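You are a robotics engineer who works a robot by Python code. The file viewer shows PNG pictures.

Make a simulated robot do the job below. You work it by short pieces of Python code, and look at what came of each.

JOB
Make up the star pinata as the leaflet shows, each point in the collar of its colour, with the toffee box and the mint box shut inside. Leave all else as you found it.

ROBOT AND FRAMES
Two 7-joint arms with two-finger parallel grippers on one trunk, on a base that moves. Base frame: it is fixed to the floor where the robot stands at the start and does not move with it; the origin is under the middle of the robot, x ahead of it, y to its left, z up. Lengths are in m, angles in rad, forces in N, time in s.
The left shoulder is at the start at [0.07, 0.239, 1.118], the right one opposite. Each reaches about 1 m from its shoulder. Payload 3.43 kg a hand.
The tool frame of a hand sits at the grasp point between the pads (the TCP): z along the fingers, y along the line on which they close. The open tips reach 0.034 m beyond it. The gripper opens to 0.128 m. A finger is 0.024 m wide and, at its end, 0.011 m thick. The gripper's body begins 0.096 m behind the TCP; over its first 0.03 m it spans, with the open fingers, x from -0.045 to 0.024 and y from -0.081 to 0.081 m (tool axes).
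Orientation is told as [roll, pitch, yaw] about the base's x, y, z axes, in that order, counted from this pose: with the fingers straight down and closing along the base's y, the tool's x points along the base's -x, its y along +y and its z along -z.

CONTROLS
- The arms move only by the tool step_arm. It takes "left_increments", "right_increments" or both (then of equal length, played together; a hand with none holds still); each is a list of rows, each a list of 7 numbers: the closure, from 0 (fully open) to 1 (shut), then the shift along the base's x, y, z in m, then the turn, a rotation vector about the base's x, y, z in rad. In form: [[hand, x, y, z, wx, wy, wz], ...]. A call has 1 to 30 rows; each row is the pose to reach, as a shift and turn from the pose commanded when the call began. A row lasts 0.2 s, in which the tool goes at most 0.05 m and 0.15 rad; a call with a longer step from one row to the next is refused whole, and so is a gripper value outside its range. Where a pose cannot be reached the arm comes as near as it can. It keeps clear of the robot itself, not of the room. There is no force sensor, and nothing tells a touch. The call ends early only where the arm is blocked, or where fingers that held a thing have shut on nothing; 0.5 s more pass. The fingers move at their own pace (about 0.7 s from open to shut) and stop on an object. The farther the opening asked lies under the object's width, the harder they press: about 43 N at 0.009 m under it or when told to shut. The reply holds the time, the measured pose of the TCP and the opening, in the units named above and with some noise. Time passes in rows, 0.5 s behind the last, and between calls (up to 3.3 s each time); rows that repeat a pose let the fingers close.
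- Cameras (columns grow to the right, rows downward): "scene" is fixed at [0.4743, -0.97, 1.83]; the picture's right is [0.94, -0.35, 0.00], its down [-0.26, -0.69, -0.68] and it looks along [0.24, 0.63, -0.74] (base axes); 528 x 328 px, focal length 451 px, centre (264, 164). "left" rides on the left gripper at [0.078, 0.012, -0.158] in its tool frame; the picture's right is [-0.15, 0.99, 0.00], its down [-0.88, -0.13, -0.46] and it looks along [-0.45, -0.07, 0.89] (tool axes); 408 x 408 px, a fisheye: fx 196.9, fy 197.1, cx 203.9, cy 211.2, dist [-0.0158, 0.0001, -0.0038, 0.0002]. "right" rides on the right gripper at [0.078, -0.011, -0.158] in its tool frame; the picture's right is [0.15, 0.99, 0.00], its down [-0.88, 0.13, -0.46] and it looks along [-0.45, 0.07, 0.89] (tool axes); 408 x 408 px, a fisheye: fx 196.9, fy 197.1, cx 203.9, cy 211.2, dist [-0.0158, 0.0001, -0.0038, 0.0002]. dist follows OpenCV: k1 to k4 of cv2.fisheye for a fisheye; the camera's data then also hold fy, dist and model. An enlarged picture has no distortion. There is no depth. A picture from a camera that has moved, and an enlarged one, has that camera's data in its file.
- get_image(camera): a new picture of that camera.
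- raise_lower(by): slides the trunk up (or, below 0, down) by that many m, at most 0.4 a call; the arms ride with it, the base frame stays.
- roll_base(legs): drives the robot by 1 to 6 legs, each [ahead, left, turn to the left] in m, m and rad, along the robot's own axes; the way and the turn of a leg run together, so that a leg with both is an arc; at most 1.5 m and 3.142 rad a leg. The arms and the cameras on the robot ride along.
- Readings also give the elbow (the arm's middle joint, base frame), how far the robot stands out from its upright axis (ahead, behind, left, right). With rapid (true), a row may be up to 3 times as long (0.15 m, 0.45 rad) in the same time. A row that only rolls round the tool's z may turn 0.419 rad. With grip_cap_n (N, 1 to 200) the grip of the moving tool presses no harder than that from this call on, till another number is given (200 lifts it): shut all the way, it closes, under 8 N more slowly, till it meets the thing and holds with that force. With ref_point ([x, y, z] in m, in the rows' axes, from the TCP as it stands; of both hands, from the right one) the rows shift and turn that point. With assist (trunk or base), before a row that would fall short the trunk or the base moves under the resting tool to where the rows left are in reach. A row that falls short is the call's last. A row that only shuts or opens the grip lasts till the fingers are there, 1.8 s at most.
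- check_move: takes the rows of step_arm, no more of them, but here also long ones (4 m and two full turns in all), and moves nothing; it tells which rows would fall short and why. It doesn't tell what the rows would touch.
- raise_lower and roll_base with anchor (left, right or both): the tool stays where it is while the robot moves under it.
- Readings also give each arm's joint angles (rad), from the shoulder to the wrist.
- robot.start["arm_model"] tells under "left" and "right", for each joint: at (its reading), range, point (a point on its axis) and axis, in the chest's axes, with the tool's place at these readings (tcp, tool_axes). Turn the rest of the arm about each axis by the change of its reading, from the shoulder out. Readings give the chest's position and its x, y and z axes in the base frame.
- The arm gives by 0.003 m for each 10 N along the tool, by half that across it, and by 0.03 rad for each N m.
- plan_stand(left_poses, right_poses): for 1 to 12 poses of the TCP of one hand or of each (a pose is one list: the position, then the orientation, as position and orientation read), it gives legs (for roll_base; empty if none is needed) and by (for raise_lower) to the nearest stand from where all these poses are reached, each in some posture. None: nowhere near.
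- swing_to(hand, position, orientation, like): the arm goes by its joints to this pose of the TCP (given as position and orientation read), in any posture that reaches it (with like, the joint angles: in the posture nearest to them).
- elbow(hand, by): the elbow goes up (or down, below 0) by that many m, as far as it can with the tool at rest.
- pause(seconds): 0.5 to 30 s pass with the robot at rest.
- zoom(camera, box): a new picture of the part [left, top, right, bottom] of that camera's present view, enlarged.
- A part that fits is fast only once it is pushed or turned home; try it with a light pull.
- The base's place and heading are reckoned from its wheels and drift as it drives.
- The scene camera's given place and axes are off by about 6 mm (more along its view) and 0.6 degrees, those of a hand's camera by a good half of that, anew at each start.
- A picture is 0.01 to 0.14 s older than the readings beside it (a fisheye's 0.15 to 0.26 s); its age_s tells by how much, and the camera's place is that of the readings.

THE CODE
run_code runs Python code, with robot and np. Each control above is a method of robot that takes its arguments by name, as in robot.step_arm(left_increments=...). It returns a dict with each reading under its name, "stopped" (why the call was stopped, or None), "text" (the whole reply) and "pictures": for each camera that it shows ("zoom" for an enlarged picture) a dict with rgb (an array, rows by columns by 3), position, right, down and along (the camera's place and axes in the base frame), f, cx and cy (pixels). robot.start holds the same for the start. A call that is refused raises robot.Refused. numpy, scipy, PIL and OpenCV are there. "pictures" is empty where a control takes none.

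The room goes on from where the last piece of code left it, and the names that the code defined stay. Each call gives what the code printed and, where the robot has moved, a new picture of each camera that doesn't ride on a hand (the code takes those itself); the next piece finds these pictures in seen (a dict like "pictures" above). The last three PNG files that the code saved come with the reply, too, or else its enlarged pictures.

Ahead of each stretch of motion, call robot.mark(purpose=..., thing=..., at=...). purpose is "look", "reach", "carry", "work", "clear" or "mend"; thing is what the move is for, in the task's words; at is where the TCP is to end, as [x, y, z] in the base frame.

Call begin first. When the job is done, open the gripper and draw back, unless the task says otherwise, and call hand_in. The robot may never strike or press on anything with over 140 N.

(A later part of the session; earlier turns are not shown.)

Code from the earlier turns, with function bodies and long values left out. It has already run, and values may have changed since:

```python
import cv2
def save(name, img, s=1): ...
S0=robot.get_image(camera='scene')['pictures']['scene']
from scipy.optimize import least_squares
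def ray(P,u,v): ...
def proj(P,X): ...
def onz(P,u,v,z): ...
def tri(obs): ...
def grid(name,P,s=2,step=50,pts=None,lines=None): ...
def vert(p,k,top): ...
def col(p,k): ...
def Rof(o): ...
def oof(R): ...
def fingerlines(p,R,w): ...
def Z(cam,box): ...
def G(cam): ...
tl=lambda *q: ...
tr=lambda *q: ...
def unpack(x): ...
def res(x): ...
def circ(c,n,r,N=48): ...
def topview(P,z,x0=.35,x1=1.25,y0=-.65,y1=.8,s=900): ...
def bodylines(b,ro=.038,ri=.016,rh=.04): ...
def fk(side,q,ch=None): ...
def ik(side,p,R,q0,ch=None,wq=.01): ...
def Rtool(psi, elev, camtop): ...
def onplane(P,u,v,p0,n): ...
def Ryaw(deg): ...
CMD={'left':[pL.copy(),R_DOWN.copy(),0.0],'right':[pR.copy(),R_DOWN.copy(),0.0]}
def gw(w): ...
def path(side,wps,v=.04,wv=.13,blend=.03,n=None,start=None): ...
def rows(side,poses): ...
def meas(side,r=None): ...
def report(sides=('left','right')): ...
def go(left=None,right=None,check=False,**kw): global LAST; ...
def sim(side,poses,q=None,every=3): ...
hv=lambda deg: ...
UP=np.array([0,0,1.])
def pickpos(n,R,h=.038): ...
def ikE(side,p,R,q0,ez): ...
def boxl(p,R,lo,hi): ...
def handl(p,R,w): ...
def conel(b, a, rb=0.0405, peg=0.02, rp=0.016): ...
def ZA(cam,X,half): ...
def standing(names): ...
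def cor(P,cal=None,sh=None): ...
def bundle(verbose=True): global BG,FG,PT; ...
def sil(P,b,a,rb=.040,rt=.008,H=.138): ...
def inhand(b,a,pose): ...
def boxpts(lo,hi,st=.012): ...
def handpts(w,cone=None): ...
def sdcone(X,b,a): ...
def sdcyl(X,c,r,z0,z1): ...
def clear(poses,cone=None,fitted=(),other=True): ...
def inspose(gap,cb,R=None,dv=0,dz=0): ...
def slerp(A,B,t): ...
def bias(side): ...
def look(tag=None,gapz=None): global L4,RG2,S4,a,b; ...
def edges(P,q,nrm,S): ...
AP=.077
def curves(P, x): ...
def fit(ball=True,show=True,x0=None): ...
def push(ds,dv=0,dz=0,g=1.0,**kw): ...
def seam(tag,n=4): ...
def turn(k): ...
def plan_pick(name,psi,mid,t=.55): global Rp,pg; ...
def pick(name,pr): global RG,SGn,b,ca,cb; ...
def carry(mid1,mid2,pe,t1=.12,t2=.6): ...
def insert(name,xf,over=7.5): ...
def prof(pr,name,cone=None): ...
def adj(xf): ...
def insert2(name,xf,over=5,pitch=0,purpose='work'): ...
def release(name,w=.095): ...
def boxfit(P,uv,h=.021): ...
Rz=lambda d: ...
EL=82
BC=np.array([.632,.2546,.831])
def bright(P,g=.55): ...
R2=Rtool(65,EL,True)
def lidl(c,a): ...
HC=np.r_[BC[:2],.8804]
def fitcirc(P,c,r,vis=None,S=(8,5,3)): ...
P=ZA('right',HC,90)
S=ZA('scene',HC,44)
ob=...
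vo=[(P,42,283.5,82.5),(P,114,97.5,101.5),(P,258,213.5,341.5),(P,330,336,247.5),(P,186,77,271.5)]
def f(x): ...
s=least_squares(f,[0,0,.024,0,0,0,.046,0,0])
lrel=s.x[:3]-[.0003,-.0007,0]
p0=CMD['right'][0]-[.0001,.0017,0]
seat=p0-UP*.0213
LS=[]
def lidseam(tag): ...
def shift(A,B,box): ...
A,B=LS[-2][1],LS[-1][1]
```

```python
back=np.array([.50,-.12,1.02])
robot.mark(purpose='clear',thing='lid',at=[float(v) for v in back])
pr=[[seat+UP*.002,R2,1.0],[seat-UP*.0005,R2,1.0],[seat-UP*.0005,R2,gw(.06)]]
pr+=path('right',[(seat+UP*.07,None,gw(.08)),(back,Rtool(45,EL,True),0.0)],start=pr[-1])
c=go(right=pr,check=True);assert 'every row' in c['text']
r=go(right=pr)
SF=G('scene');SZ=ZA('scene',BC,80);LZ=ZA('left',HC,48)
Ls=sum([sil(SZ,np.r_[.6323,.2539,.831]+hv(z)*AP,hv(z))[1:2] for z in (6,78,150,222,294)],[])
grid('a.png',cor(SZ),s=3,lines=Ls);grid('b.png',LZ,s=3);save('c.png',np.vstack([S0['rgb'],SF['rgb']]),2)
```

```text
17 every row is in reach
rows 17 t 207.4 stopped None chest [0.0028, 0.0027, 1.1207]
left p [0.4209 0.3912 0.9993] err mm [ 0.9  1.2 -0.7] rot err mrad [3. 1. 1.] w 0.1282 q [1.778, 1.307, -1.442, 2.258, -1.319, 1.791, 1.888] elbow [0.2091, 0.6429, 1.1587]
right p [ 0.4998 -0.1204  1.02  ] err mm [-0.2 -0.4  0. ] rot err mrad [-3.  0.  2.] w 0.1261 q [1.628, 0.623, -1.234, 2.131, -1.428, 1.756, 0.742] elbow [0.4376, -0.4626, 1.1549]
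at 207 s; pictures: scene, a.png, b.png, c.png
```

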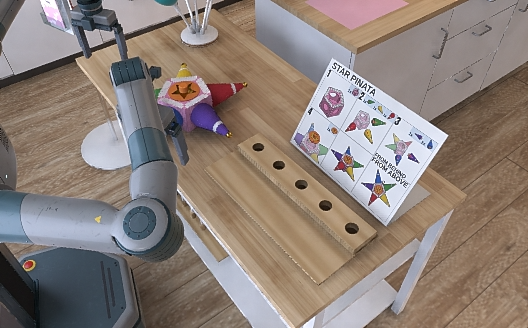

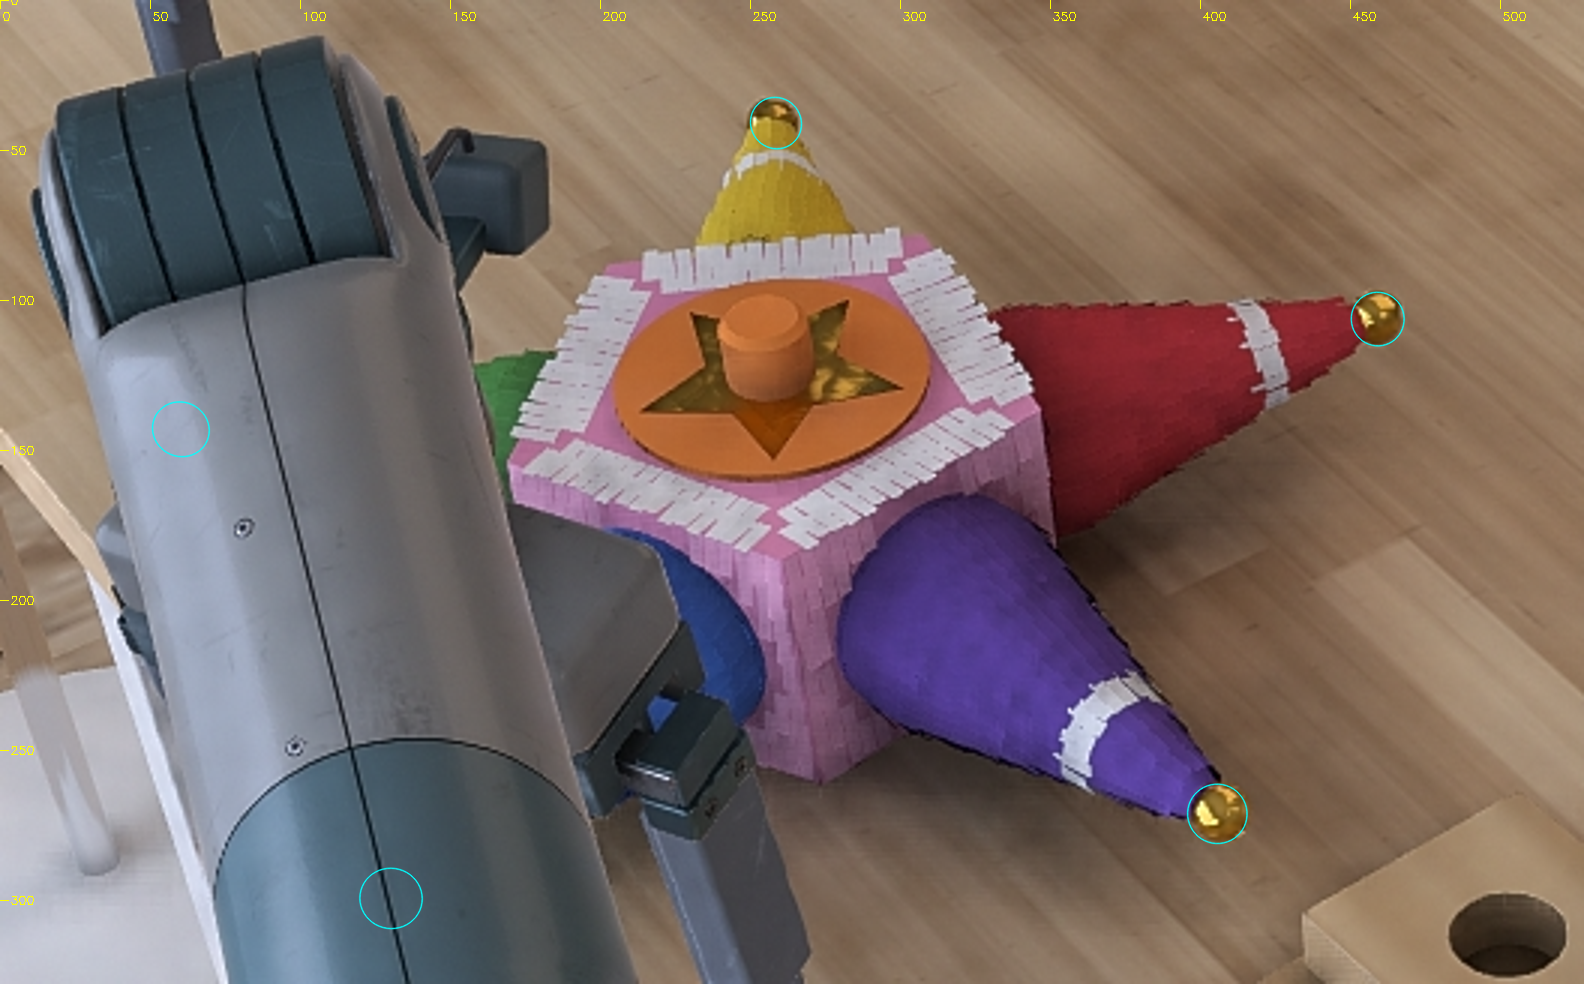

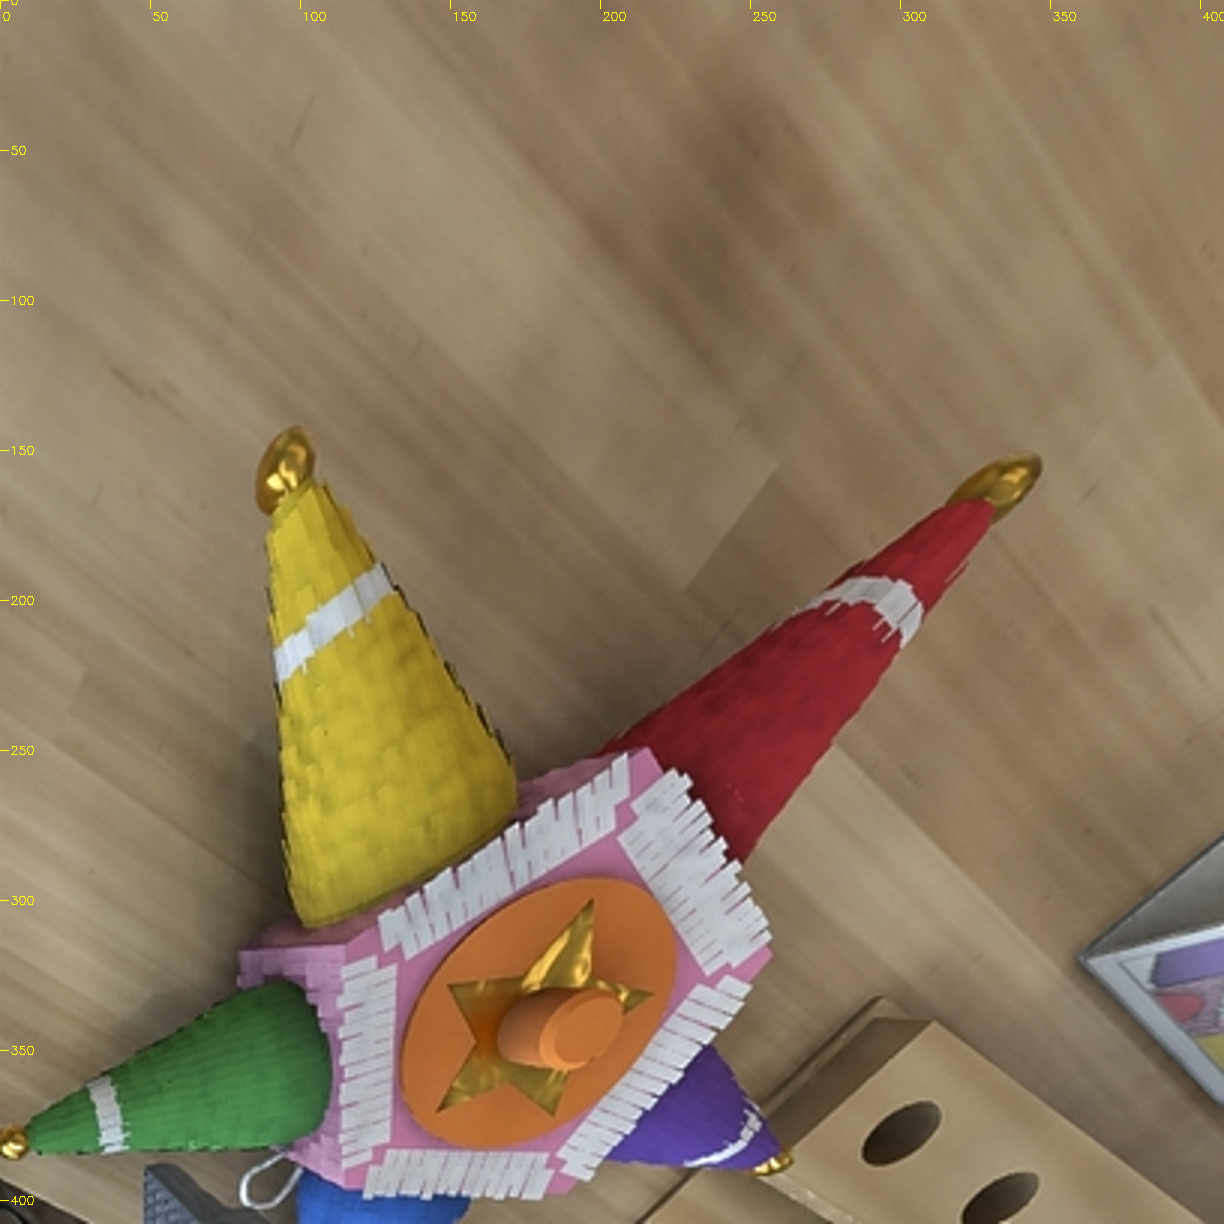

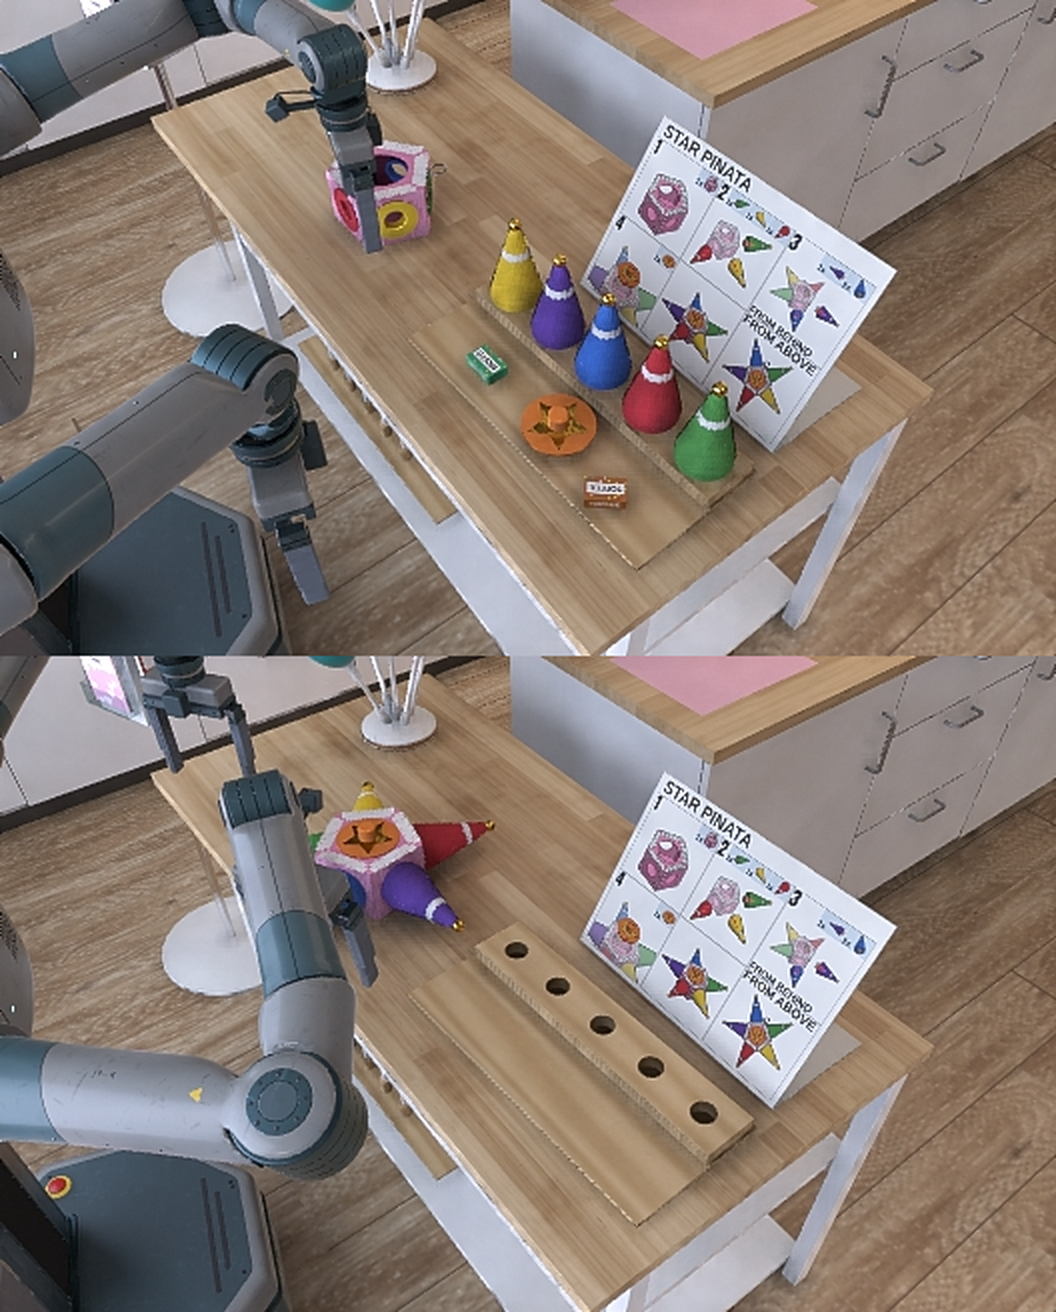

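```python
RZ=ZA('right',BC,60);LZ=ZA('left',BC+hv(170)*.12,60)
for Q,nm in ((RZ,'a'),(LZ,'b')):
    grid(nm+'.png',cor(Q),s=2,lines=sum([sil(Q,np.r_[.6323,.2539,.831]+hv(z)*AP,hv(z))[1:2] for z in (6,78,150,222,294)],[]))
```

```text
at 207 s; pictures: a.png, b.png
```

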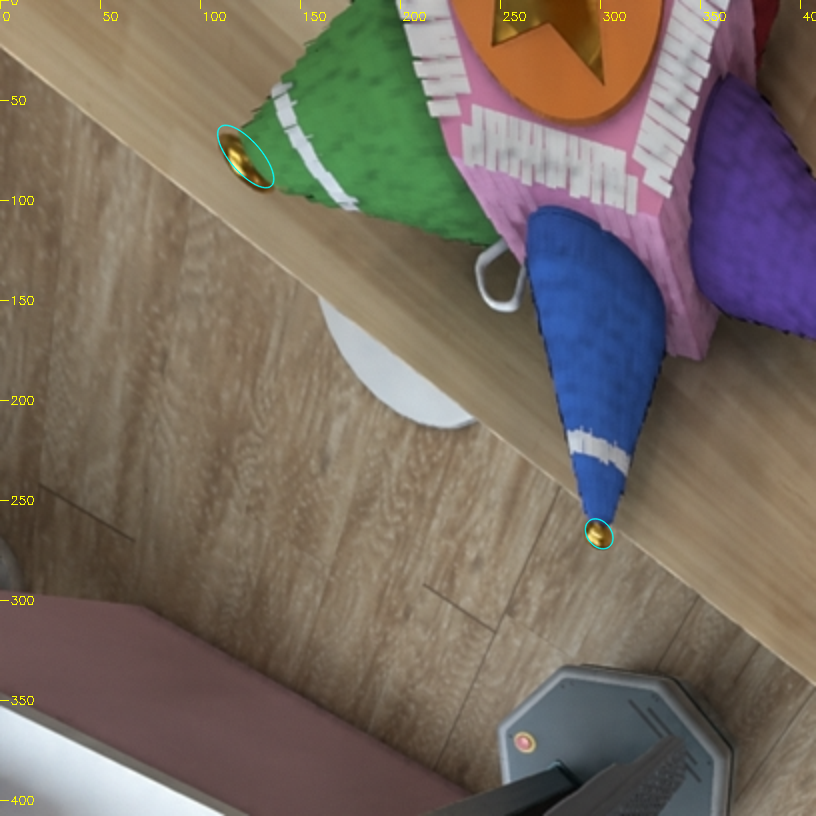

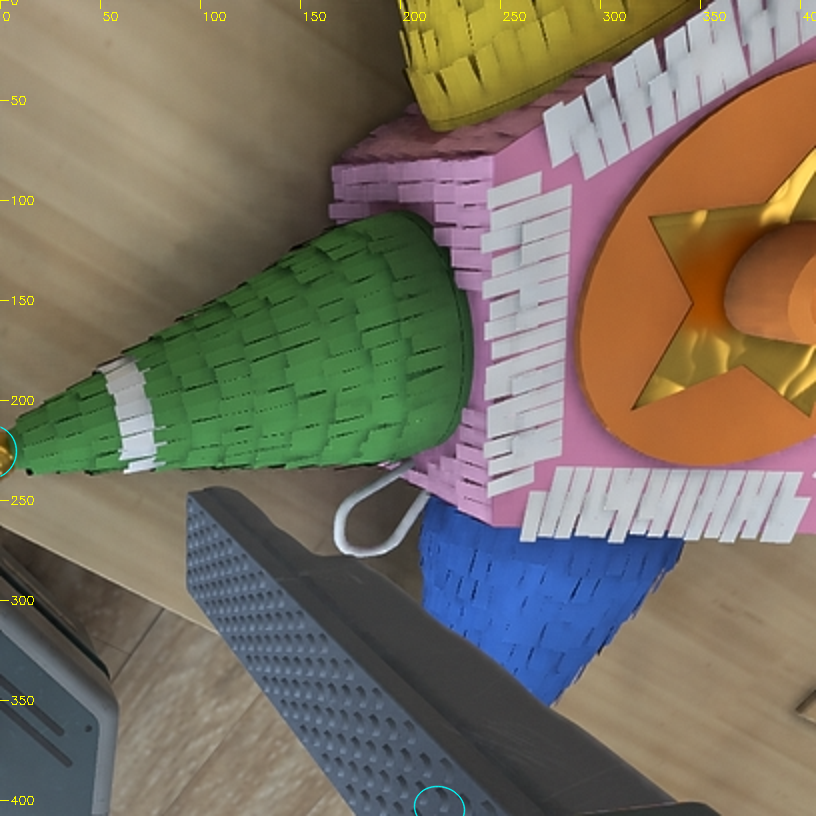

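Request:
hand_in()

```text
Handed in.
```

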